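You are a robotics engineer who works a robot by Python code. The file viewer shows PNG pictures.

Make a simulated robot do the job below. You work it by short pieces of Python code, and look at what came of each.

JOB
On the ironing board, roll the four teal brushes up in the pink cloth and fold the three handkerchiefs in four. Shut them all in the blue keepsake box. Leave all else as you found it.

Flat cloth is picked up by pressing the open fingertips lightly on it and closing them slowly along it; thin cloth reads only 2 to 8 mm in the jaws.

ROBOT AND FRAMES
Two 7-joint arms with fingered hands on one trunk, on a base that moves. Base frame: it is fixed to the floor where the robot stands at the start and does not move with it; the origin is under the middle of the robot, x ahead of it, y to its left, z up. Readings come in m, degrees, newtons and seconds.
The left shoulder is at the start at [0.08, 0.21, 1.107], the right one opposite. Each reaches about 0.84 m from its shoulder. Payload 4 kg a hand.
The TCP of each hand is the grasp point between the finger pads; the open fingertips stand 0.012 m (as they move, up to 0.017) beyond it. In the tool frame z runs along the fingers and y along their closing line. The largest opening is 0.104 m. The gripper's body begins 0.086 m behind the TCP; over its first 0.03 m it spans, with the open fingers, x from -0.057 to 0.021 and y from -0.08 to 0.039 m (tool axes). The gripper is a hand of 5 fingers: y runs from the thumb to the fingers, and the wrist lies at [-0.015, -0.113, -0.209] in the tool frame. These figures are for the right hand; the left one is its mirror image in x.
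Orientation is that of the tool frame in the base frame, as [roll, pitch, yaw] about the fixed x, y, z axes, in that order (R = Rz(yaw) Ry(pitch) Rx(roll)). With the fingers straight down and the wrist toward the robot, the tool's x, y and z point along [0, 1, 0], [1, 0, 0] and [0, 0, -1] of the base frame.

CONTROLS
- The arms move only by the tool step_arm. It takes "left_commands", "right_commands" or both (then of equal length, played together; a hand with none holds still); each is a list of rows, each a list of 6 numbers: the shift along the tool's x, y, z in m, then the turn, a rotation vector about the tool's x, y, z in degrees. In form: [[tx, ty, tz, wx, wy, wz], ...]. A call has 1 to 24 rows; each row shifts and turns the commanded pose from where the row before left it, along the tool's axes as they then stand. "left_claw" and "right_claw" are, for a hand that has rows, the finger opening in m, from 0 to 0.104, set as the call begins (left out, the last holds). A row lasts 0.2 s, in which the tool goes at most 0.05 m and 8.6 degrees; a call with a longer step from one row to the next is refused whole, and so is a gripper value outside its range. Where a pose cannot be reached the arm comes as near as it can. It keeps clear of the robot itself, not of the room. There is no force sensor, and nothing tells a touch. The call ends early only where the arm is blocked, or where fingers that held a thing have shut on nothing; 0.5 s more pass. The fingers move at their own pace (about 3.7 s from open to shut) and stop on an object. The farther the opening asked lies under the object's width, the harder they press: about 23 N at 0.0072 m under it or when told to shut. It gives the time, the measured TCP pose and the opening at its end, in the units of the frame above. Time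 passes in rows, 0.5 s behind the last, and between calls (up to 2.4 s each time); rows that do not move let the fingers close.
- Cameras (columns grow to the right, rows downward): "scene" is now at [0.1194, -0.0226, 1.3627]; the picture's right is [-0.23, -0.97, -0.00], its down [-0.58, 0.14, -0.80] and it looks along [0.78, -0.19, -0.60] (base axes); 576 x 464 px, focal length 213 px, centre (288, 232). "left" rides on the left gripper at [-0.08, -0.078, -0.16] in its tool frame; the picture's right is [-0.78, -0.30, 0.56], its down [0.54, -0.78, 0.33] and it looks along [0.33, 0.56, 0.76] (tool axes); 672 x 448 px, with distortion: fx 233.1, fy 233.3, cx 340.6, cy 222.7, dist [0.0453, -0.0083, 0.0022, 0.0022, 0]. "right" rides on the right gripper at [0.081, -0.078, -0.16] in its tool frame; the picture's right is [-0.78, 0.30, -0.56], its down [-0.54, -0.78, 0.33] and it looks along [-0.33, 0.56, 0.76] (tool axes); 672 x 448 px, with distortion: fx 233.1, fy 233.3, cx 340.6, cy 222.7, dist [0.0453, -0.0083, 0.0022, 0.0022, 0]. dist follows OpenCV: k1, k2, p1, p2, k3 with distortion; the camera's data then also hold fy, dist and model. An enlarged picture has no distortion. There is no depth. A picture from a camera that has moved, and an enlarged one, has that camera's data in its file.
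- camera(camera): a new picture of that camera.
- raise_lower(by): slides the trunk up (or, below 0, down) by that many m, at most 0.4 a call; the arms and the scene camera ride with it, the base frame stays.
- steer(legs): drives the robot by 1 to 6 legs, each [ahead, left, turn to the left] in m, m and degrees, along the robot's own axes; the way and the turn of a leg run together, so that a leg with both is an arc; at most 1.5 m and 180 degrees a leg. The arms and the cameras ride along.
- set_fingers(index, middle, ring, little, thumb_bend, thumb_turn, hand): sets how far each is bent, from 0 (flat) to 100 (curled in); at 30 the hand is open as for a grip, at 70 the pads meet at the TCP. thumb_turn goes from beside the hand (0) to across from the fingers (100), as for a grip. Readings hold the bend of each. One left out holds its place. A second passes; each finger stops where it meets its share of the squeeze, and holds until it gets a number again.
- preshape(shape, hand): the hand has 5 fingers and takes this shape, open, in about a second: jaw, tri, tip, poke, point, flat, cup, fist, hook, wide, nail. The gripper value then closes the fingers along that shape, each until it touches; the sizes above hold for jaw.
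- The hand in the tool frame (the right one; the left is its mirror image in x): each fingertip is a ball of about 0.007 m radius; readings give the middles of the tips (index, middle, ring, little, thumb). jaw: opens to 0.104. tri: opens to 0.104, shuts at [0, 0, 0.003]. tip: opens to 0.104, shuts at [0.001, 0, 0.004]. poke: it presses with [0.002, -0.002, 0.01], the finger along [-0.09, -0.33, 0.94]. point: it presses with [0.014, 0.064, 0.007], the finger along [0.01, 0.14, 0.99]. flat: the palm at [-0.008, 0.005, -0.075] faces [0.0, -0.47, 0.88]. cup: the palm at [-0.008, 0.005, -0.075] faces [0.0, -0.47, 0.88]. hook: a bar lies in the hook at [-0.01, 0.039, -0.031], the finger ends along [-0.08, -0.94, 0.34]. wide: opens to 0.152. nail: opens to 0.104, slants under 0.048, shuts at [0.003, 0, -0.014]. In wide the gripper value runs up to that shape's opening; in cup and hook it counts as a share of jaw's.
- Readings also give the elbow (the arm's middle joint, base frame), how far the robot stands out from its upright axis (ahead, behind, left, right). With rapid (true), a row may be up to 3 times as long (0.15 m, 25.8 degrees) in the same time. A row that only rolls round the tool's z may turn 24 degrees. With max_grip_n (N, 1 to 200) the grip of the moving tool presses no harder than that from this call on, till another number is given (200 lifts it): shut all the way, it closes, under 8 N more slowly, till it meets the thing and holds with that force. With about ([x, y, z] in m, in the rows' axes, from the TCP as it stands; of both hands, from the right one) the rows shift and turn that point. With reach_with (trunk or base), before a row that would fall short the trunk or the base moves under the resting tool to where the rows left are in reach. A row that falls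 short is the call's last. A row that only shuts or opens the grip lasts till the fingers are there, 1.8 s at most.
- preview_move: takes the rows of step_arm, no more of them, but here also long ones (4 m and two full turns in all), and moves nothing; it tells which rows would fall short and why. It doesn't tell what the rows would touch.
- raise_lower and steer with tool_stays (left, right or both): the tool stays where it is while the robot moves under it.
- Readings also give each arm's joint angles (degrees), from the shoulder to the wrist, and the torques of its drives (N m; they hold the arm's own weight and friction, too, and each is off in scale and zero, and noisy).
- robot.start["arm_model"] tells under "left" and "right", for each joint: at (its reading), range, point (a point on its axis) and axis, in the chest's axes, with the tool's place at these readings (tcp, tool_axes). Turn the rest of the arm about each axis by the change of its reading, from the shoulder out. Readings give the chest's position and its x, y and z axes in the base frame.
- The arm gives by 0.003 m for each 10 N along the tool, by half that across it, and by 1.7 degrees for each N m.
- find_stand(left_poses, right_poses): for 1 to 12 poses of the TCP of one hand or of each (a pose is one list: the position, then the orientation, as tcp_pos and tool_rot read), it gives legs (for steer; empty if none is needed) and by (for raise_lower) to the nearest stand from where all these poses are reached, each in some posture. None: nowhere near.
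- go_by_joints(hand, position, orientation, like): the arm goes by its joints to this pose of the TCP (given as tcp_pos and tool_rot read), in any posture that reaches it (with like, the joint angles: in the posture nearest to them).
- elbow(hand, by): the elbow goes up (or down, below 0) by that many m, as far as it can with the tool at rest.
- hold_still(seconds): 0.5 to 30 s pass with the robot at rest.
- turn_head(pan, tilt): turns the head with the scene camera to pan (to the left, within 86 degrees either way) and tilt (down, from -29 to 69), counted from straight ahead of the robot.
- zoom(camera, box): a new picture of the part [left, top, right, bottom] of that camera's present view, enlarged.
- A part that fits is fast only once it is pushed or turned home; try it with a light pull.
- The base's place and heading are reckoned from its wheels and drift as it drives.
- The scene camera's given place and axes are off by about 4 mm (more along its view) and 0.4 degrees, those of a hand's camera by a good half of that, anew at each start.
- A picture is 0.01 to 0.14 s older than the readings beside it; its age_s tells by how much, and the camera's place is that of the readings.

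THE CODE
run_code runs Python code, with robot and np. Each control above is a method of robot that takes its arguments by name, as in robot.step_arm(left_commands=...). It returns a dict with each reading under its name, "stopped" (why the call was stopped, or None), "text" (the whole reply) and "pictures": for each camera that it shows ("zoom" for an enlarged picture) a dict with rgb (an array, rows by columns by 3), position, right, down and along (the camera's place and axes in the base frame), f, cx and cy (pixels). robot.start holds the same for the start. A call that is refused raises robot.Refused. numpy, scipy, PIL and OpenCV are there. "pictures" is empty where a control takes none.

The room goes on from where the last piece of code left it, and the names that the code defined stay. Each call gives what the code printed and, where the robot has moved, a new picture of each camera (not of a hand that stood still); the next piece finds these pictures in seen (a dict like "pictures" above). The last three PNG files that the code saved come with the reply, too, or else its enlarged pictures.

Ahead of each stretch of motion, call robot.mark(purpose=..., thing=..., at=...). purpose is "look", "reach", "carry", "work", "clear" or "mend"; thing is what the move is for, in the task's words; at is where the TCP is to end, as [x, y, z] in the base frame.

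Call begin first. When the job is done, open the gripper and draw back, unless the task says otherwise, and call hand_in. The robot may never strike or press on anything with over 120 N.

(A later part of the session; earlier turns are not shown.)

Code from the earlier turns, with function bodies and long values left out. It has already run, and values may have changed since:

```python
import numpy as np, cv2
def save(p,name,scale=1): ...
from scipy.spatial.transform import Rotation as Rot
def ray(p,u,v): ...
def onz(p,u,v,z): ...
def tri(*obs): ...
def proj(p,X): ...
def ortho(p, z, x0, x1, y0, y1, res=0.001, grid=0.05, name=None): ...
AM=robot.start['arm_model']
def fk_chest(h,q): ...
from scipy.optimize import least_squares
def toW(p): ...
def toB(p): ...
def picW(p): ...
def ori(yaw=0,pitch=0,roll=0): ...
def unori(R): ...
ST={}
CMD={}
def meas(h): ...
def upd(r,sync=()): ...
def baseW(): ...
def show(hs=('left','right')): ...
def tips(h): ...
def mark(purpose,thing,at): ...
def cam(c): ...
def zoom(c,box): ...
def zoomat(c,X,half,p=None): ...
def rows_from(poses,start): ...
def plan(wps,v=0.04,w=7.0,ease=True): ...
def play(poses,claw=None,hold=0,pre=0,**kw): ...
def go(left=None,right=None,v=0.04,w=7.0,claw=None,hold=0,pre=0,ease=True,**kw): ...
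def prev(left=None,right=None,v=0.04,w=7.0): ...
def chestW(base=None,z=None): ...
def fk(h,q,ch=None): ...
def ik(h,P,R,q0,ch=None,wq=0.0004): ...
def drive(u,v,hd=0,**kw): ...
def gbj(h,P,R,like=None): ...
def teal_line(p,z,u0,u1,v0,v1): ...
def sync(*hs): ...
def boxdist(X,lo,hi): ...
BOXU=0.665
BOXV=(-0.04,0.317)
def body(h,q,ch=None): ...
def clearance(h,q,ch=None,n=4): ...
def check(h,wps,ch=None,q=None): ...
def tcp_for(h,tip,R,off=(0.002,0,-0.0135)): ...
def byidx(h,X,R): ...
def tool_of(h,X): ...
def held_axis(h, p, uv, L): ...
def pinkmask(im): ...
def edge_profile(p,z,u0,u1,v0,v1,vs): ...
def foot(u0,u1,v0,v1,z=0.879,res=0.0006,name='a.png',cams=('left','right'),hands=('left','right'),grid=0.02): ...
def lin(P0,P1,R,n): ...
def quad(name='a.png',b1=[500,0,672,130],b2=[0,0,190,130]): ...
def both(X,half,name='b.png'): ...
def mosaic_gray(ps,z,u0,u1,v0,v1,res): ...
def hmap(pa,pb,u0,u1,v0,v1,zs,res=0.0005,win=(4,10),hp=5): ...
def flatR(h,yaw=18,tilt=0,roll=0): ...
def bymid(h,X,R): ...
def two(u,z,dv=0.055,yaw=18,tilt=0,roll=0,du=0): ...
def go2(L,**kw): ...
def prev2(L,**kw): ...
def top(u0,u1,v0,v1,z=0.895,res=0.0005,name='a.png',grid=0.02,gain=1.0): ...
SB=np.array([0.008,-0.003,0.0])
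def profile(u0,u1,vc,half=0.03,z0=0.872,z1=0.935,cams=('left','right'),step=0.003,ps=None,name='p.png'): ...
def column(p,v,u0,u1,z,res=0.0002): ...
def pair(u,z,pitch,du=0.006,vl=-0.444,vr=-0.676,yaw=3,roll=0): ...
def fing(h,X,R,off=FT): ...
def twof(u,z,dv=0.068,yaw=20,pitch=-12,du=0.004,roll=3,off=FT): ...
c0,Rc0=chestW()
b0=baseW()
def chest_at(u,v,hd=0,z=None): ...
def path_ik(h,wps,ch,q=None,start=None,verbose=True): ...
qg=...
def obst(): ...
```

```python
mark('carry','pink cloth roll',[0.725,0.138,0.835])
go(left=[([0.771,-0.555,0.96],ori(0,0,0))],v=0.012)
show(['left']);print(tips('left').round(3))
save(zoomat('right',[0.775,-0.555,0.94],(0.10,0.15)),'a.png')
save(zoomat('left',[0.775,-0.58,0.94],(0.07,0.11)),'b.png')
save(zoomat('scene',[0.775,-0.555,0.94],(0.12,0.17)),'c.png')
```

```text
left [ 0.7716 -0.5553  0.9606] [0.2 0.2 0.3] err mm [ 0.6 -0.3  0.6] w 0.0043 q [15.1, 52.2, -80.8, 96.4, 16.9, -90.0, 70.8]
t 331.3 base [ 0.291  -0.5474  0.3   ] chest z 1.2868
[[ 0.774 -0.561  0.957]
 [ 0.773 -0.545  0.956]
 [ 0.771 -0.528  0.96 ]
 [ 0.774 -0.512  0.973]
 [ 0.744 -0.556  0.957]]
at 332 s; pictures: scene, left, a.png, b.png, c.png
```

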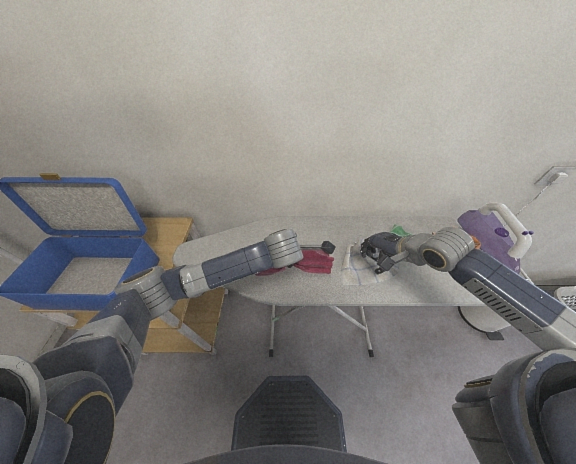

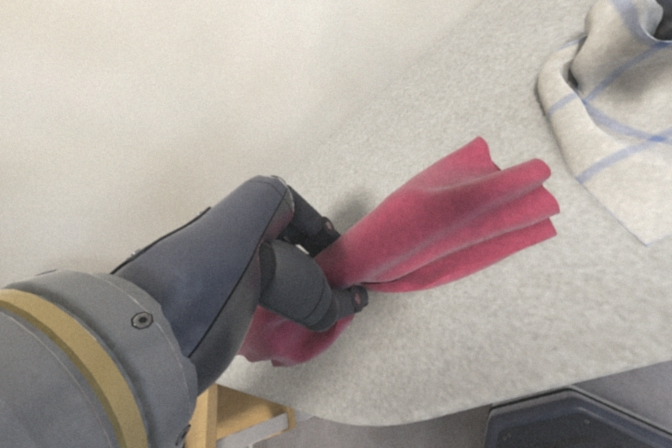

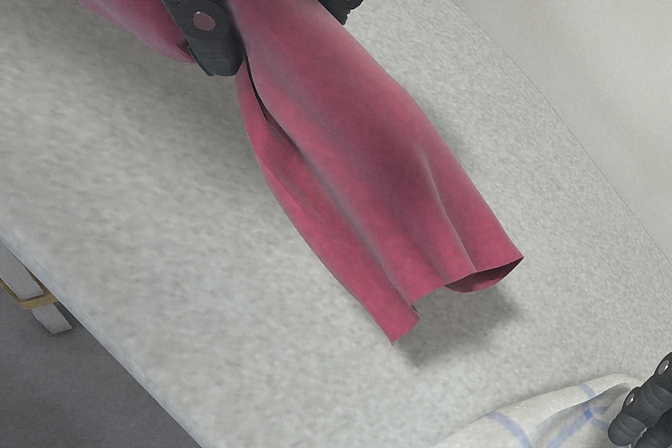

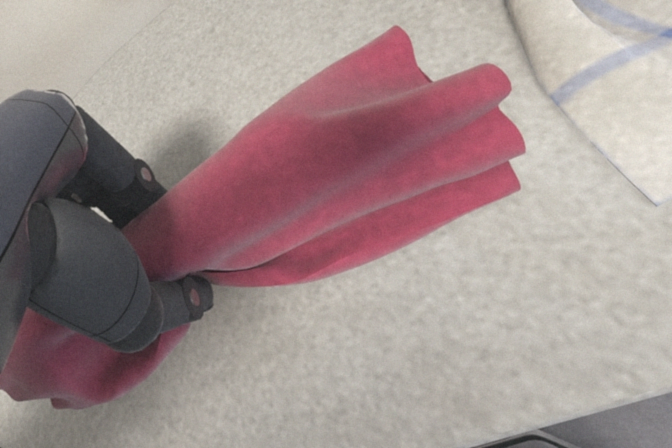

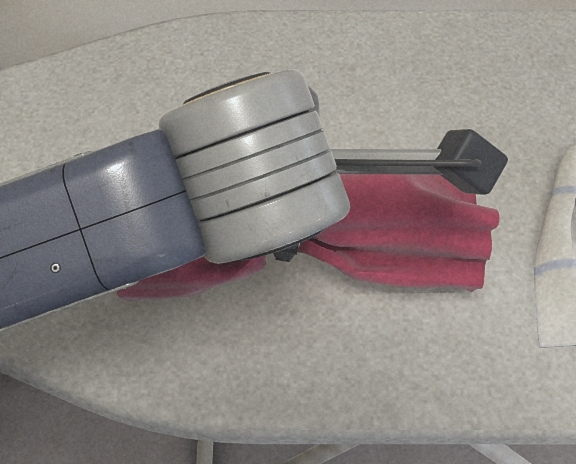

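```python
go(left=[([0.768,-0.50,1.005],ori(0,0,0)),([0.755,-0.31,1.015],ori(0,-3,0))],v=0.025)
drive(0.29,-0.10,0)
show();print(tips('left').round(3))
top(0.62,0.92,-0.08,0.36,z=0.932,name='a.png')
```

```text
left [0.7553 0.1322 1.0149] [-0.4 -2.7 -0.1] err mm [0. 0. 0.] w 0.0043 q [66.1, 53.8, -79.7, 115.1, 38.2, -84.9, 36.1]
right [ 0.7369 -0.356   0.9802] [19.2 -0.1  0.3] err mm [0. 0. 0.] w 0.0459 q [80.3, 67.7, -98.3, 112.7, 56.3, -55.5, 17.3]
t 338.3 base [ 0.288  -0.1001 -0.2   ] chest z 1.2863
[[0.758 0.127 1.011]
 [0.757 0.143 1.01 ]
 [0.755 0.159 1.014]
 [0.758 0.175 1.027]
 [0.728 0.132 1.013]]
at 338 s; pictures: scene, right, left, a.png
```

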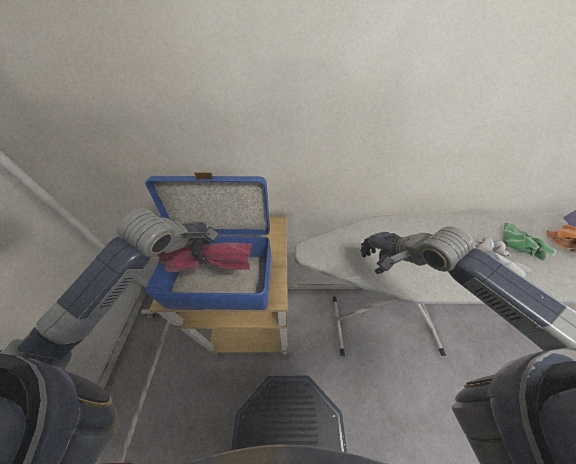

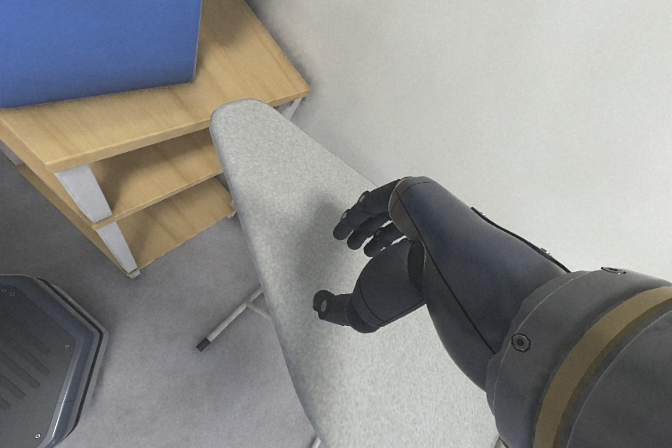

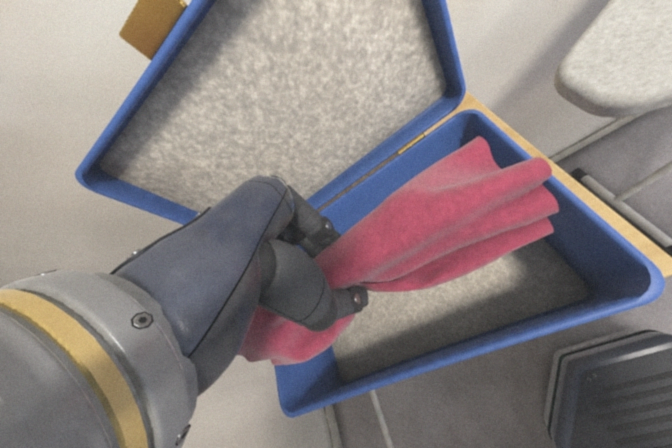

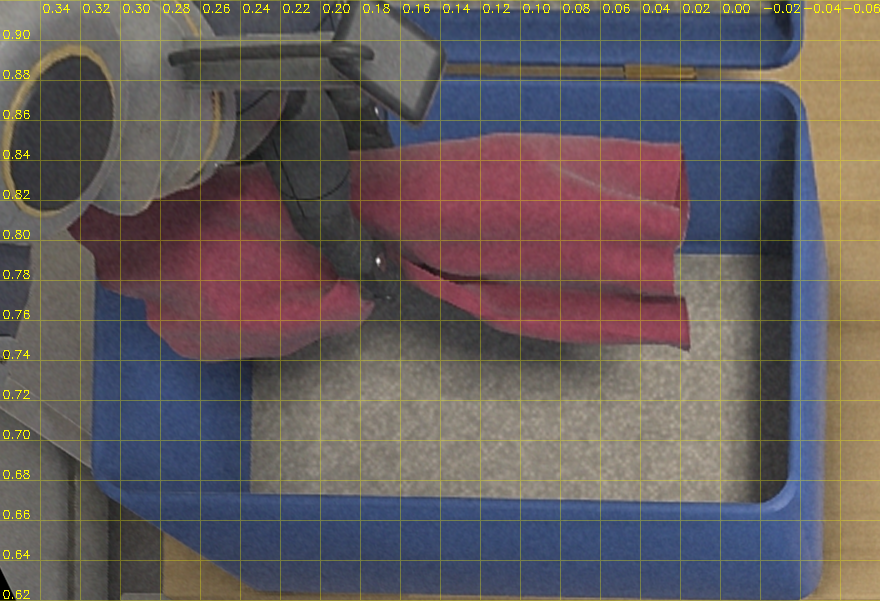

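```python
s=cam('scene');C=s['position']+SB;print(C)
zf=C[2]-(0.873-C[0])/(0.793-C[0])*(C[2]-0.932);print('floor',zf)
zf2=C[2]-(0.308-C[1])/(0.235-C[1])*(C[2]-0.932);print('floor',zf2)
wp=[([0.748,0.137,0.93],ori(0,-12,0)),([0.729,0.138,0.845],ori(0,-18,0))]
check('left',wp)
go(left=wp,v=[0.025,0.018])
show(['left']);print(tips('left').round(3))
top(0.62,0.92,-0.08,0.36,z=0.83,name='a.png')
```

```text
[ 0.4072 -0.1045  1.5222]
floor 0.8096113156445868
floor 0.8051045097813692
left worst ((0.015, 'hand', 'bfront'), 0.0, [0.729, 0.138, 0.845]) maxerr 0.0 end [ 68.1  42.8 -95.   93.9  33.2 -72.9  29.9] [0.428 0.308 1.067] [(0.015, 'hand', 'bfront'), (0.026, 'j7', 'bfront'), (0.058, 'hand', 'cart'), (0.073, 'hand', 'bback')]
left [0.7294 0.137  0.8449] [  0.1 -17.7   0. ] err mm [ 0.4 -1.  -0.1] w 0.0043 q [69.1, 42.1, -95.1, 94.5, 32.5, -72.9, 29.6]
t 343.5 base [ 0.2881 -0.1001 -0.3   ] chest z 1.2861
[[0.731 0.131 0.841]
 [0.729 0.148 0.84 ]
 [0.729 0.164 0.844]
 [0.735 0.18  0.855]
 [0.702 0.137 0.85 ]]
at 344 s; pictures: scene, left, a.png
```

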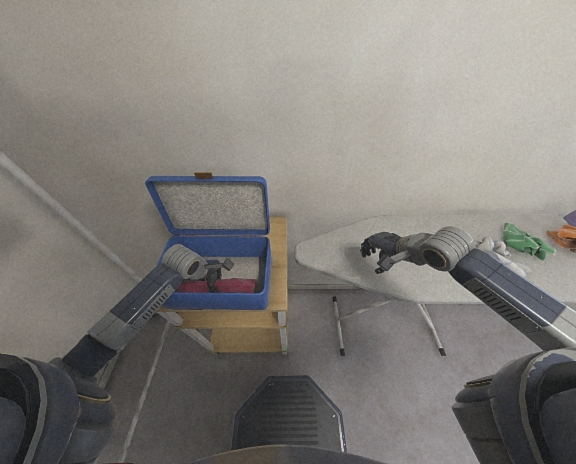

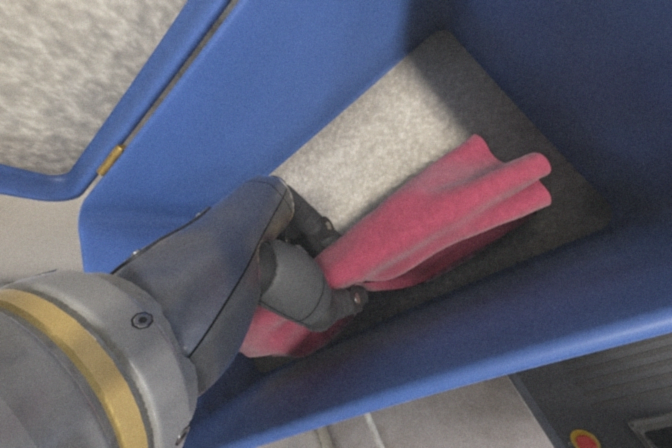

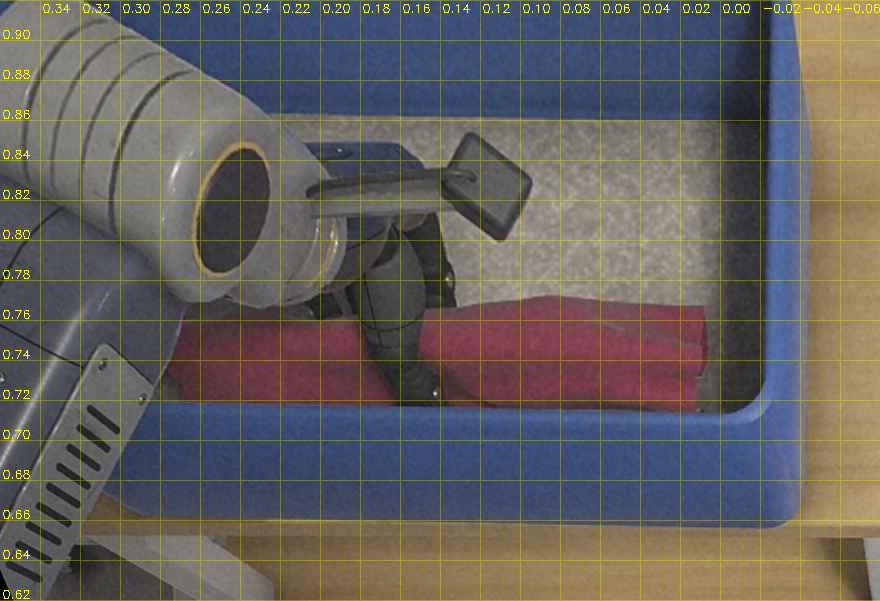

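```python
go(left=[([0.725,0.138,0.829],ori(0,-18,0))],v=0.008)
show(['left'])
mark('clear','pink cloth roll',[0.75,0.138,0.99])
play({'left':lin(np.array([0.725,0.138,0.829]),np.array([0.727,0.138,0.832]),ori(0,-18,0),5)},claw={'left':0.055},max_grip_n=200)
show(['left']);print(tips('left').round(3))
save(zoomat('left',[0.72,0.10,0.82],(0.07,0.13)),'b.png')
```

```text
left [0.7258 0.1371 0.829 ] [  0.1 -17.7   0. ] err mm [ 0.8 -0.9  0. ] w 0.0043 q [70.4, 40.6, -97.0, 93.0, 31.0, -70.7, 29.0]
t 344.7 base [ 0.2881 -0.1001 -0.3   ] chest z 1.2861
left [0.7276 0.1373 0.8324] [  0.1 -17.8   0. ] err mm [ 0.6 -0.7  0.4] w 0.0549 q [69.9, 40.9, -96.3, 93.1, 31.4, -71.2, 29.0]
t 347.0 base [ 0.2881 -0.1001 -0.3   ] chest z 1.2861
[[0.76  0.132 0.818]
 [0.759 0.149 0.818]
 [0.761 0.165 0.822]
 [0.767 0.18  0.833]
 [0.692 0.138 0.841]]
at 347 s; pictures: scene, left, b.png
```

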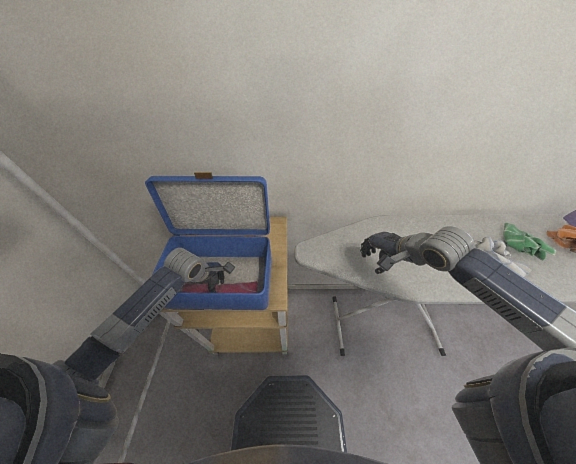

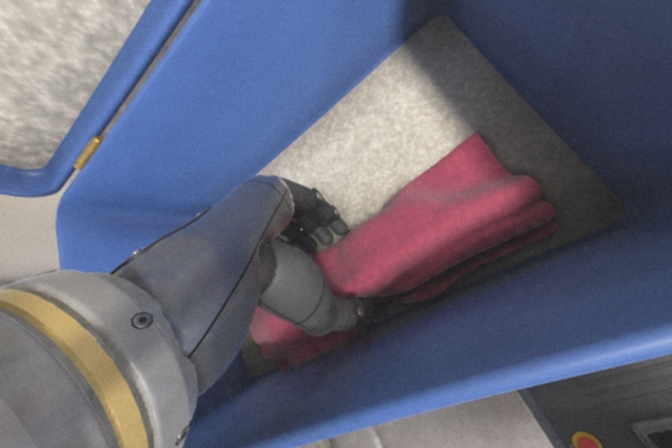

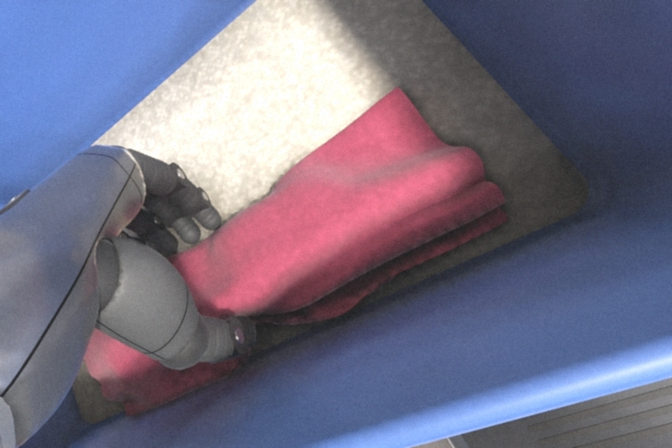

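```python
go(left=[([0.735,0.138,0.87],ori(0,-17,0)),([0.75,0.138,0.985],ori(0,-8,0))],v=[0.015,0.03])
show(['left'])
z=zoomat('left',[0.73,0.138,0.82],(0.08,0.16));save(z,'b.png',1.5)
top(0.62,0.92,-0.08,0.36,z=0.82,name='a.png')
```

```text
left [0.75   0.1375 0.9855] [ 0.2 -8.2  0.2] err mm [-0.  -0.5  0.5] w 0.0549 q [65.7, 52.7, -81.5, 110.8, 39.3, -85.4, 34.7]
t 349.0 base [ 0.2881 -0.1001 -0.3   ] chest z 1.2855
at 349 s; pictures: scene, left, b.png, a.png
```

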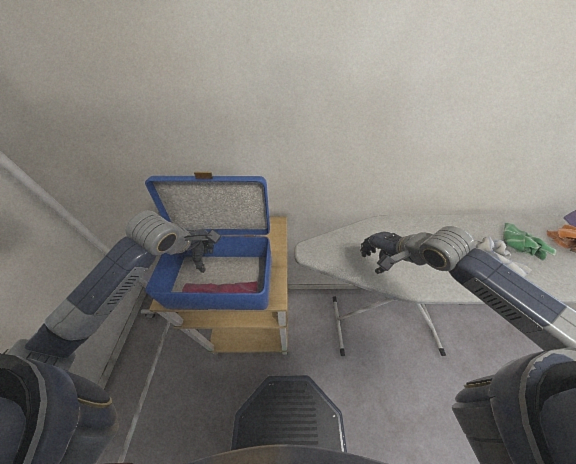

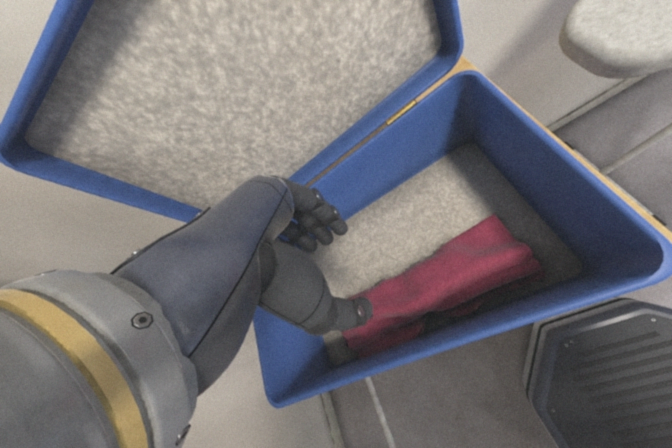

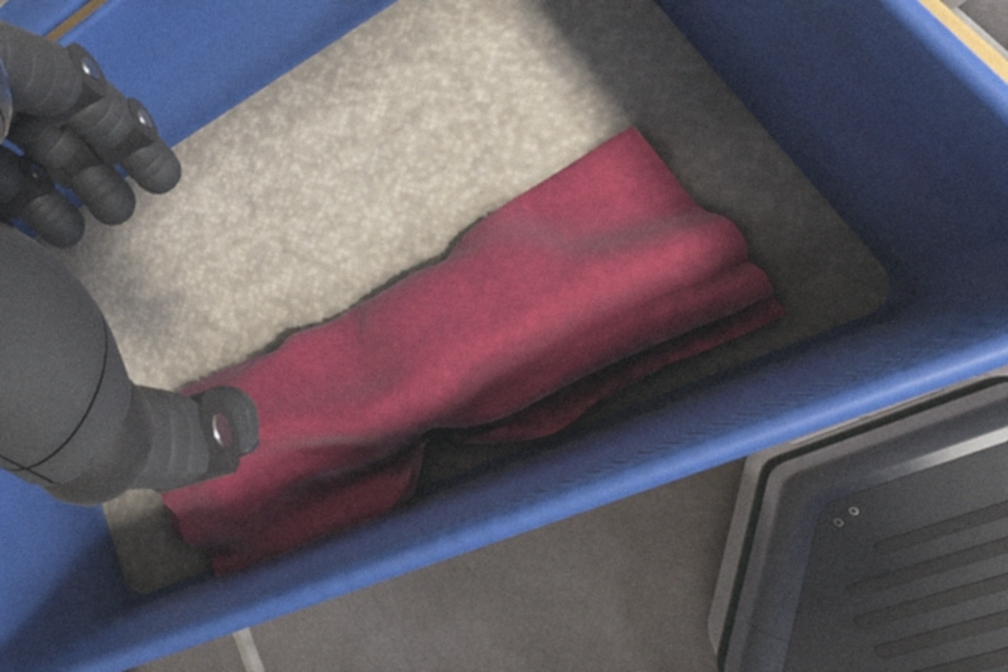

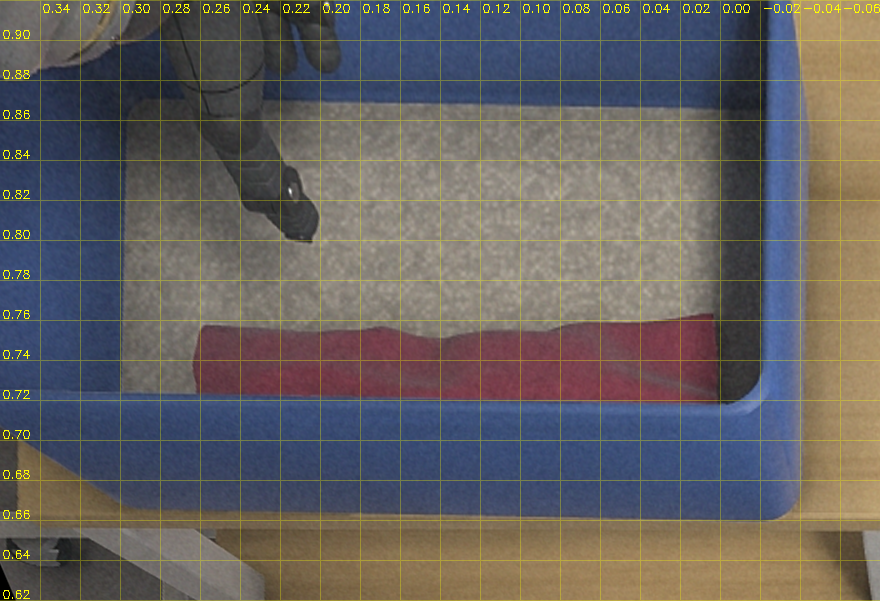

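```python
s=cam('scene')
save(zoomat('scene',[0.85,-1.0,0.9],(0.14,0.33),s),'a.png',2)
ch=chest_at(0.29,-0.70)
qL=[54.4, 50.7, -91.4, 111.7, 27.6, -74.1, 47.3];qR=[58.3, 56.6, -95.4, 112.3, 32.1, -69.8, 49.3]
A=lambda *x:np.array(x,float)
print('same yaw -90, left far')
path_ik('left',[(A(0.915,-0.60,1.19),ori(-90,0,0)),(A(0.915,-0.85,1.0),ori(-90,0,0)),(A(0.915,-0.62,0.90),ori(-90,25,0))],ch,qL,start=(A(0.76,-0.56,0.965),ori()))
path_ik('right',[(A(0.625,-0.60,1.19),ori(-90,0,0)),(A(0.625,-0.85,1.0),ori(-90,0,0)),(A(0.625,-0.62,0.90),ori(-90,25,0))],ch,qR,start=(A(0.76,-0.84,0.965),ori()))
print('right near +90')
path_ik('right',[(A(0.625,-0.60,1.19),ori(90,0,0)),(A(0.625,-0.85,1.0),ori(90,0,0)),(A(0.625,-0.62,0.90),ori(90,-20,0))],ch,qR,start=(A(0.76,-0.84,0.965),ori()))
print('overhang pinch')
for p_ in (45,60,75):
    path_ik('left',[(A(0.635,-0.62,0.88),ori(0,p_,0))],ch,qL,start=(A(0.76,-0.56,0.965),ori()))
print('handshake')
path_ik('left',[(A(0.62,-0.68,0.95),ori(10,0,-90))],ch,qL,start=(A(0.76,-0.56,0.965),ori()))
path_ik('right',[(A(0.62,-0.72,1.24),ori(45,0,0))],ch,qR,start=(A(0.76,-0.84,0.965),ori()))
```

```text
same yaw -90, left far
left [ 0.915 -0.6    1.19 ] e 0.0 q [ 12.  94. -57.  29.  98. -98. -69.] el [ 0.66  -0.408  1.294] [(0.122, 'wrist', 'wall'), (0.135, 'fore', 'wall')]
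left [ 0.915 -0.85   1.   ] e 0.0117 q [-22.  82. -60.   4.  94. -68. -73.] el [ 0.65  -0.585  1.232] [(0.139, 'wrist', 'wall'), (0.148, 'hand', 'board')]
left [ 0.915 -0.62   0.9  ] e 0.0095 q [   8.   65.  -46.    4.  107.  -82. -112.] el [ 0.632 -0.439  1.147] [(0.031, 'hand', 'board'), (0.078, 'j7', 'board')]
right [ 0.625 -0.6    1.19 ] e 0.0231 q [ -35.  122. -127.   62.  130. -113.  170.] el [ 0.582 -0.78   1.455] [(0.316, 'hand', 'board'), (0.368, 'cam', 'wall')]
right [ 0.625 -0.85   1.   ] e 0.0114 q [  -5.  122. -145.  107.  117.  -72.  170.] el [ 0.615 -0.899  1.459] [(0.144, 'hand', 'board'), (0.201, 'j7', 'board')]
right [ 0.625 -0.62   0.9  ] e 0.0079 q [ -55.   76. -145.   27.  121. -113.  165.] el [ 0.548 -0.674  1.231] [(0.034, 'hand', 'board'), (0.082, 'j7', 'board')]
right near +90
right [ 0.625 -0.6    1.19 ] e 0.0 q [  9.  86. -61. 101.  91. -82.   0.] el [ 0.661 -0.975  1.253] [(0.321, 'upper', 'board'), (0.331, 'fore', 'board')]
right [ 0.625 -0.85   1.   ] e 0.0 q [ 72.  53. -86. 116.  86. -85. -50.] el [ 0.423 -1.143  1.105] [(0.148, 'hand', 'board'), (0.203, 'j7', 'board')]
right [ 0.625 -0.62   0.9  ] e 0.0 q [  6.  53. -85.  89.  56. -77. -10.] el [ 0.606 -0.952  1.105] [(0.041, 'hand', 'board'), (0.112, 'j7', 'board')]
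overhang pinch
left [ 0.635 -0.62   0.88 ] e 0.0254 q [  23.   40. -145.   97.  -42. -113.  122.] el [ 0.556 -0.398  1.067] [(0.04, 'hand', 'board'), (0.09, 'j7', 'board')]
left [ 0.635 -0.62   0.88 ] e 0.0334 q [  28.   29. -145.   79.  -63. -113.  123.] el [ 0.507 -0.405  1.031] [(0.032, 'hand', 'board'), (0.082, 'j7', 'board')]
left [ 0.635 -0.62   0.88 ] e 0.0266 q [  37.   20. -145.   60.  -84. -113.  131.] el [ 0.456 -0.409  1.009] [(0.028, 'hand', 'board'), (0.082, 'j7', 'board')]
handshake
left [ 0.62 -0.68  0.95] e 0.0399 q [  94.   41. -145.   94.   19.   29.   96.] el [ 0.343 -0.281  1.071] [(0.02, 'hand', 'board'), (0.035, 'j7', 'board')]
right [ 0.62 -0.72  1.24] e 0.0 q [  24.   92.  -46.  121.   86. -103.   47.] el [ 0.637 -1.046  1.284] [(0.345, 'upper', 'iron'), (0.352, 'upper', 'board')]
at 349 s; pictures: a.png
```

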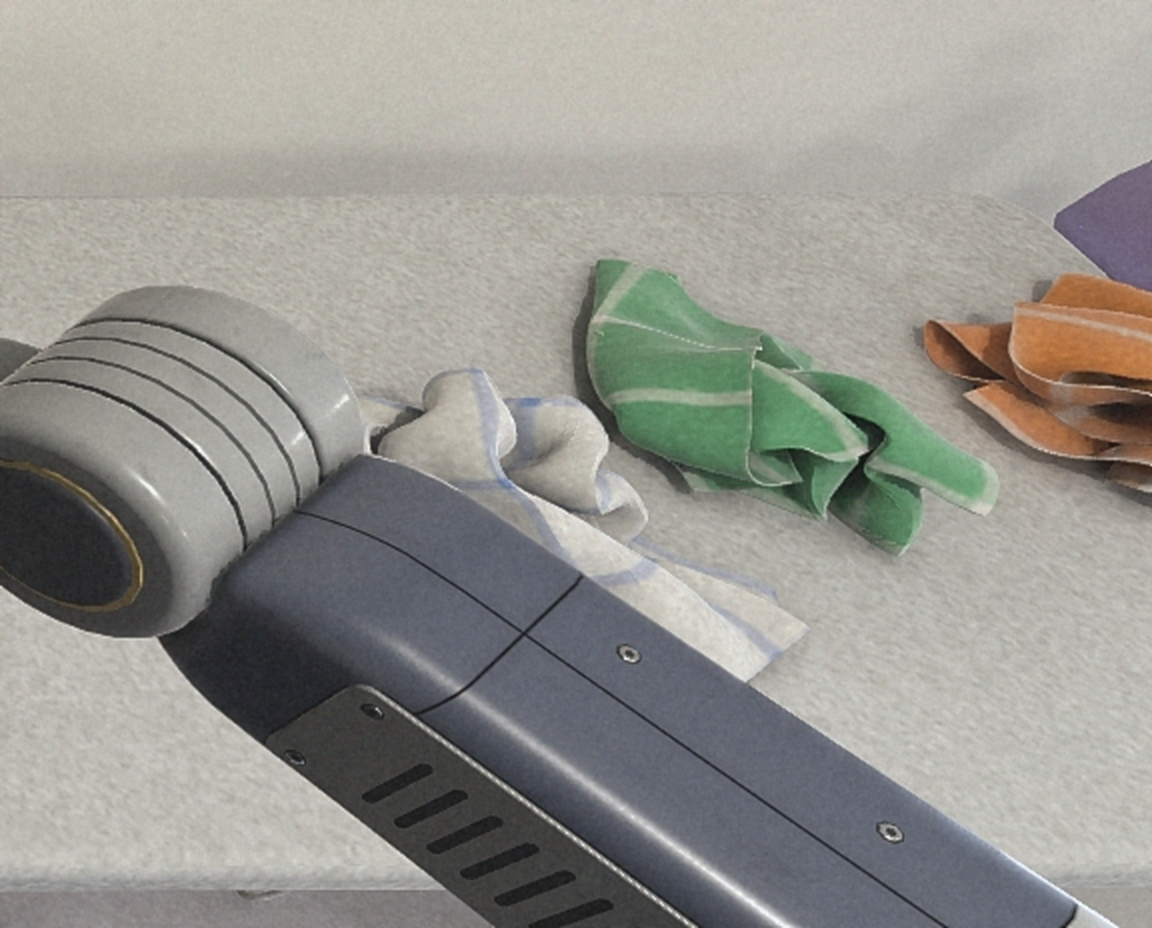

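```python
import time
def ik2(h,P,R,q0,ch=None,wq=0.0002):
    rg=np.array(AM[h]['range']);q0=np.array(q0,float)
    def f(q):
        p,r_,pts=fk(h,q,ch);m=np.minimum(q-rg[:,0],rg[:,1]-q)
        return np.r_[(p-P)*30,Rot.from_matrix(R.T@r_).as_rotvec()*8,(q-q0)*wq,np.maximum(0,30-m)*0.003]
    s=least_squares(f,np.clip(q0,rg[:,0]+3,rg[:,1]-3),bounds=(rg[:,0]+1,rg[:,1]-1),max_nfev=40)
    p,r_,pts=fk(h,s.x,ch);m=np.minimum(s.x-rg[:,0],rg[:,1]-s.x)
    e=np.linalg.norm(p-P)+0.1*Rot.from_matrix(R.T@r_).magnitude()
    return s.x.round(1),round(float(e),4),pts[3].round(2),round(float(m.min()))
def path2(h,wps,ch,q=None,start=None,n=3,verbose=True):
    q=np.array(q if q is not None else ST[h+'_joint angles']);P0,R0_=start or wps[0];out=[]
    for P1,R1 in wps:
        rv=Rot.from_matrix(R0_.T@R1).as_rotvec()
        for k in range(1,n+1):
            q,e,el,m=ik2(h,P0+(P1-P0)*k/n,R0_@Rot.from_rotvec(rv*k/n).as_matrix(),q,ch)
        P0,R0_=P1,R1;out.append((e,m))
        if verbose: print('  ',h,np.round(P1,3),'e',e,'margin',m,'q',q.round(0),'el',el,clearance(h,q,ch,1))
    return q,out
t0=time.time()
for hd,ub,vb,yw in[(-45,0.30,-0.42,-90),(-30,0.30,-0.48,-70),(-60,0.33,-0.32,-90)]:
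    ch=chest_at(ub,vb,hd,1.28);print('hd',hd,ub,vb,yw)
    Rz=Rot.from_euler('z',hd,degrees=True).as_matrix();B=A(ub,vb,0)
    for h,u,q,sv in(('left',0.915,qL,0.14),('right',0.625,qR,-0.14)):
        path2(h,[(A(u,-0.62,1.19),ori(yw,10,0)),(A(u,-0.82,1.0),ori(yw,0,0)),(A(u,-0.60,0.90),ori(yw,20,0))],ch,q,start=(B+Rz@A(0.47,sv,0.965),ori(hd)))
print(time.time()-t0)
for ub in(0.2,0.13):
  for cz in (1.28,1.15):
    ch=chest_at(ub,-0.55,0,cz);print('front pinch',ub,cz)
    for rl in(0,20):
        path2('right',[(A(0.635,-0.68,0.88),ori(0,60,rl))],ch,qR,start=(A(ub+0.47,-0.69,0.965),ori()))
```

```text
hd -45 0.3 -0.42 -90
   left [ 0.915 -0.62   1.19 ] e 0.0 margin 32 q [ 54.  78. -51.  73.  91. -83. -32.] el [ 0.79 -0.27  1.21] [(0.122, 'wrist', 'wall')]
   left [ 0.915 -0.82   1.   ] e 0.0 margin 26 q [ 15.  76. -60.  28.  81. -62. -43.] el [ 0.76 -0.46  1.2 ] [(0.122, 'wrist', 'wall')]
   left [ 0.915 -0.6    0.9  ] e 0.0 margin 45 q [ 62.  40. -55.  64.  85. -64. -72.] el [ 0.68 -0.26  1.04] [(0.031, 'hand', 'board')]
   right [ 0.625 -0.62   1.19 ] e 0.0036 margin 1 q [ -29.  123. -113.   78.   98. -114.  138.] el [ 0.44 -0.71  1.45] [(0.328, 'hand', 'board')]
   right [ 0.625 -0.82   1.   ] e 0.0 margin 26 q [   5.   98. -114.   85.   70.  -88.  128.] el [ 0.38 -0.86  1.33] [(0.148, 'hand', 'board')]
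   right [ 0.625 -0.6    0.9  ] e 0.0001 margin 10 q [ -46.   80. -126.   59.   74. -105.  155.] el [ 0.51 -0.64  1.24] [(0.035, 'hand', 'board')]
hd -30 0.3 -0.48 -70
   left [ 0.915 -0.62   1.19 ] e 0.0 margin 39 q [ 43.  79. -54.  79.  80. -76. -12.] el [ 0.76 -0.26  1.21] [(0.136, 'hand', 'wall')]
   left [ 0.915 -0.82   1.   ] e 0.0 margin 32 q [  4.  75. -64.  34.  70. -55. -16.] el [ 0.74 -0.45  1.19] [(0.131, 'hand', 'wall')]
   left [ 0.915 -0.6    0.9  ] e 0.0 margin 52 q [ 55.  38. -64.  72.  75. -48. -52.] el [ 0.63 -0.25  1.04] [(0.031, 'hand', 'board')]
   right [ 0.625 -0.62   1.19 ] e 0.0131 margin 1 q [ -17.  123. -102.   95.   95. -114.  141.] el [ 0.5  -0.78  1.45] [(0.322, 'hand', 'board')]
   right [ 0.625 -0.82   1.   ] e 0.0 margin 26 q [  24.   98. -112.  109.   60.  -89.  130.] el [ 0.42 -0.95  1.33] [(0.151, 'hand', 'board')]
   right [ 0.625 -0.6    0.9  ] e 0.0001 margin 9 q [ -38.   81. -127.   76.   70. -106.  162.] el [ 0.56 -0.67  1.24] [(0.044, 'hand', 'board')]
hd -60 0.33 -0.32 -90
   left [ 0.915 -0.62   1.19 ] e 0.0 margin 33 q [ 64.  77. -50.  80.  85. -82. -22.] el [ 0.84 -0.25  1.2 ] [(0.122, 'wrist', 'wall')]
   left [ 0.915 -0.82   1.   ] e 0.0 margin 27 q [ 24.  75. -59.  29.  76. -59. -35.] el [ 0.8  -0.44  1.19] [(0.122, 'wrist', 'wall')]
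   left [ 0.915 -0.6    0.9  ] e 0.0 margin 32 q [ 74.  34. -57.  73.  77. -60. -64.] el [ 0.7  -0.23  1.03] [(0.031, 'hand', 'board')]
   right [ 0.625 -0.62   1.19 ] e 0.0001 margin 5 q [ -23.  119. -106.   80.   84. -110.  123.] el [ 0.39 -0.66  1.43] [(0.33, 'hand', 'board')]
   right [ 0.625 -0.82   1.   ] e 0.0 margin 31 q [  -2.   93. -110.   67.   64.  -80.  106.] el [ 0.33 -0.76  1.3 ] [(0.148, 'hand', 'board')]
   right [ 0.625 -0.6    0.9  ] e 0.0 margin 15 q [ -40.   79. -125.   66.   59. -100.  146.] el [ 0.46 -0.61  1.24] [(0.035, 'hand', 'board')]
2.5796334743499756
front pinch 0.2 1.28
   right [ 0.635 -0.68   0.88 ] e 0.0225 margin 1 q [  58.   36. -146.   82.  -77.  -86.  127.] el [ 0.37 -0.93  1.05] [(0.032, 'hand', 'board')]
   right [ 0.635 -0.68   0.88 ] e 0.0234 margin 1 q [  95.   35. -146.   80. -126.  -51.  167.] el [ 0.25 -0.94  1.04] [(0.023, 'hand', 'board')]
front pinch 0.2 1.15
   right [ 0.635 -0.68   0.88 ] e 0.0049 margin 1 q [  61.   52. -146.  113.  -70.  -89.  111.] el [ 0.39 -0.98  0.98] [(0.045, 'hand', 'board')]
   right [ 0.635 -0.68   0.88 ] e 0.0085 margin 1 q [  93.   51. -146.  112.  -98.  -46.  140.] el [ 0.26 -1.    0.97] [(0.033, 'hand', 'board')]
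front pinch 0.13 1.28
   right [ 0.635 -0.68   0.88 ] e 0.0001 margin 12 q [  70.   30. -134.   78.  -92.  -65.  130.] el [ 0.25 -0.92  1.03] [(0.048, 'hand', 'board')]
   right [ 0.635 -0.68   0.88 ] e 0.0001 margin 11 q [  73.   38. -136.   75. -108.  -56.  161.] el [ 0.26 -0.95  1.05] [(0.035, 'hand', 'board')]
front pinch 0.13 1.15
   right [ 0.635 -0.68   0.88 ] e 0.0 margin 16 q [  70.   42. -131.  106.  -73.  -64.  108.] el [ 0.27 -0.96  0.94] [(0.048, 'hand', 'board')]
   right [ 0.635 -0.68   0.88 ] e 0.0 margin 15 q [  80.   49. -132.  104.  -90.  -43.  140.] el [ 0.24 -0.99  0.96] [(0.035, 'hand', 'board')]
at 349 s; pictures: none, as the robot has not moved
```

```python
for ub,cz in((0.20,1.28),(0.15,1.28),(0.15,1.2),(0.10,1.2)):
    ch=chest_at(ub,-0.74,0,cz);print('front pinch',ub,cz)
    for yw,p_ in((0,45),(-20,45),(-40,45),(-40,60)):
        path2('left',[(A(0.635,-0.72,0.88),ori(yw,p_,0))],ch,qL,start=(A(ub+0.47,-0.6,0.965),ori()))
print('lay mirrored')
for hd,ub,vb in((0,0.33,-0.70),(15,0.32,-0.78)):
    ch=chest_at(ub,vb,hd,1.28);Rz=Rot.from_euler('z',hd,degrees=True).as_matrix();B=A(ub,vb,0)
    for h,u,q,sv,yw,pp in(('left',0.625,qL,0.14,-90,-15),('right',0.915,qR,-0.14,90,20)):
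        path2(h,[(A(u,-0.80,1.19),ori(yw,0,0)),(A(u,-0.55,1.02),ori(yw,0,0)),(A(u,-0.70,0.90),ori(yw,pp,0))],ch,q,start=(B+Rz@A(0.47,sv,0.965),ori(hd)))
```

```text
front pinch 0.2 1.28
   left [ 0.635 -0.72   0.88 ] e 0.0001 margin 18 q [  37.   32. -130.   90.  -58.  -85.  109.] el [ 0.41 -0.42  1.03] [(0.046, 'hand', 'board')]
   left [ 0.635 -0.72   0.88 ] e 0.0001 margin 6 q [  56.   40. -141.   95.  -69.  -59.  115.] el [ 0.38 -0.35  1.06] [(0.043, 'hand', 'board')]
   left [ 0.635 -0.72   0.88 ] e 0.0001 margin 11 q [  76.   40. -136.   93. -109.  -22.  143.] el [ 0.32 -0.33  1.06] [(0.038, 'hand', 'board')]
   left [ 0.635 -0.72   0.88 ] e 0.0001 margin 5 q [  62.   42. -142.   80. -116.  -52.  157.] el [ 0.37 -0.34  1.07] [(0.033, 'hand', 'board')]
front pinch 0.15 1.28
   left [ 0.635 -0.72   0.88 ] e 0.0 margin 29 q [  43.   25. -118.   85.  -65.  -69.  104.] el [ 0.32 -0.43  1.01] [(0.046, 'hand', 'board')]
   left [ 0.635 -0.72   0.88 ] e 0.0 margin 18 q [  63.   32. -129.   90.  -75.  -41.  111.] el [ 0.29 -0.37  1.03] [(0.043, 'hand', 'board')]
   left [ 0.635 -0.72   0.88 ] e 0.0 margin 26 q [  79.   28. -121.   86.    9.   10.   16.] el [ 0.24 -0.38  1.02] [(0.037, 'hand', 'board')]
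   left [ 0.635 -0.72   0.88 ] e 0.0001 margin 10 q [  52.   44. -133.   73. -113.  -51.  162.] el [ 0.35 -0.35  1.07] [(0.034, 'hand', 'board')]
front pinch 0.15 1.2
   left [ 0.635 -0.72   0.88 ] e 0.0 margin 30 q [  32.   41. -117.  100.  -46.  -84.   99.] el [ 0.4  -0.41  0.98] [(0.046, 'hand', 'board')]
   left [ 0.635 -0.72   0.88 ] e 0.0 margin 23 q [  63.   36. -124.  105.  -56.  -43.   91.] el [ 0.3  -0.36  0.96] [(0.043, 'hand', 'board')]
   left [ 0.635 -0.72   0.88 ] e 0.0 margin 30 q [  77.   34. -117.  101.   -7.   -4.   37.] el [ 0.25 -0.35  0.96] [(0.037, 'hand', 'board')]
   left [ 0.635 -0.72   0.88 ] e 0.0 margin 23 q [  79.   33. -124.   91.   30.   23.   -1.] el [ 0.25 -0.36  0.95] [(0.033, 'hand', 'board')]
front pinch 0.1 1.2
   left [ 0.635 -0.72   0.88 ] e 0.0 margin 40 q [  30.   41. -107.   94.  -45.  -74.   97.] el [ 0.34 -0.41  0.98] [(0.046, 'hand', 'board')]
   left [ 0.635 -0.72   0.88 ] e 0.0 margin 39 q [  59.   30. -108.   98.  -50.  -32.   82.] el [ 0.24 -0.39  0.94] [(0.043, 'hand', 'board')]
   left [ 0.635 -0.72   0.88 ] e 0.0 margin 43 q [  62.   38. -104.   93.    1.   -2.   36.] el [ 0.25 -0.36  0.97] [(0.037, 'hand', 'board')]
   left [ 0.635 -0.72   0.88 ] e 0.0 margin 37 q [  70.   24. -102.   83.   -9.   22.   32.] el [ 0.2  -0.41  0.93] [(0.034, 'hand', 'board')]
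lay mirrored
   left [ 0.625 -0.8    1.19 ] e 0.0 margin 30 q [  7.  85. -58. 107.  89. -85.   8.] el [ 0.7  -0.44  1.24] [(0.311, 'upper', 'board')]
   left [ 0.625 -0.55   1.02 ] e 0.0 margin 22 q [ 78.  57. -87. 125.  90. -85. -45.] el [ 0.44 -0.24  1.11] [(0.168, 'hand', 'board')]
   left [ 0.625 -0.7    0.9  ] e 0.0 margin 37 q [ 33.  45. -96. 109.  51. -78. -15.] el [ 0.58 -0.36  1.07] [(0.045, 'hand', 'board')]
   right [ 0.915 -0.8    1.19 ] e 0.0 margin 26 q [ 24.  97. -75.  47. 119. -89. -62.] el [ 0.67 -1.05  1.31] [(0.122, 'wrist', 'wall')]
   right [ 0.915 -0.55   1.02 ] e 0.0001 margin 23 q [-13.  83. -82.  25. 112. -66. -60.] el [ 0.7  -0.86  1.24] [(0.122, 'wrist', 'wall')]
   right [ 0.915 -0.7    0.9  ] e 0.0 margin 29 q [ 13.  61. -72.  32. 121. -66. -94.] el [ 0.66 -0.99  1.13] [(0.031, 'hand', 'board')]
   left [ 0.625 -0.8    1.19 ] e 0.0 margin 30 q [  6.  85. -59. 102.  98. -85.  -9.] el [ 0.61 -0.43  1.24] [(0.312, 'upper', 'board')]
   left [ 0.625 -0.55   1.02 ] e 0.0 margin 30 q [ 61.  66. -83. 107. 101. -85. -60.] el [ 0.39 -0.29  1.15] [(0.168, 'hand', 'board')]
   left [ 0.625 -0.7    0.9  ] e 0.0 margin 43 q [ 28.  56. -97. 103.  66. -72. -30.] el [ 0.51 -0.37  1.11] [(0.045, 'hand', 'board')]
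   right [ 0.915 -0.8    1.19 ] e 0.0 margin 29 q [ 39.  94. -70.  61. 113. -86. -49.] el [ 0.72 -1.1   1.3 ] [(0.122, 'wrist', 'wall')]
   right [ 0.915 -0.55   1.02 ] e 0.0 margin 30 q [ -1.  82. -79.  32. 104. -62. -50.] el [ 0.74 -0.9   1.23] [(0.122, 'wrist', 'wall')]
   right [ 0.915 -0.7    0.9  ] e 0.0 margin 45 q [ 30.  55. -72.  47. 111. -58. -83.] el [ 0.68 -1.04  1.11] [(0.031, 'hand', 'board')]
at 349 s; pictures: none, as the robot has not moved
```

```python
mark('reach','white handkerchief',[0.76,-0.73,0.90])
drive(0.15,-0.76,0)
show()
top(0.62,1.02,-1.15,-0.62,z=0.885,name='a.png')
save(zoomat('left',[0.80,-0.82,0.89],(0.10,0.13)),'b.png')
save(zoomat('right',[0.80,-0.82,0.89],(0.10,0.13)),'c.png')
```

```text
left [ 0.6118 -0.5213  0.9854] [ 0.9 -8.3  0.3] err mm [0. 0. 0.] w 0.0549 q [65.7, 52.7, -81.5, 110.6, 39.3, -85.3, 34.6]
right [ 0.6043 -1.0154  0.9796] [19.9 -0.   0.5] err mm [0. 0. 0.] w 0.0459 q [80.2, 67.7, -98.1, 112.7, 56.3, -55.7, 17.4]
t 352.6 base [ 0.152  -0.7633  0.3   ] chest z 1.2855
at 353 s; pictures: scene, right, left, a.png, b.png, c.png
```

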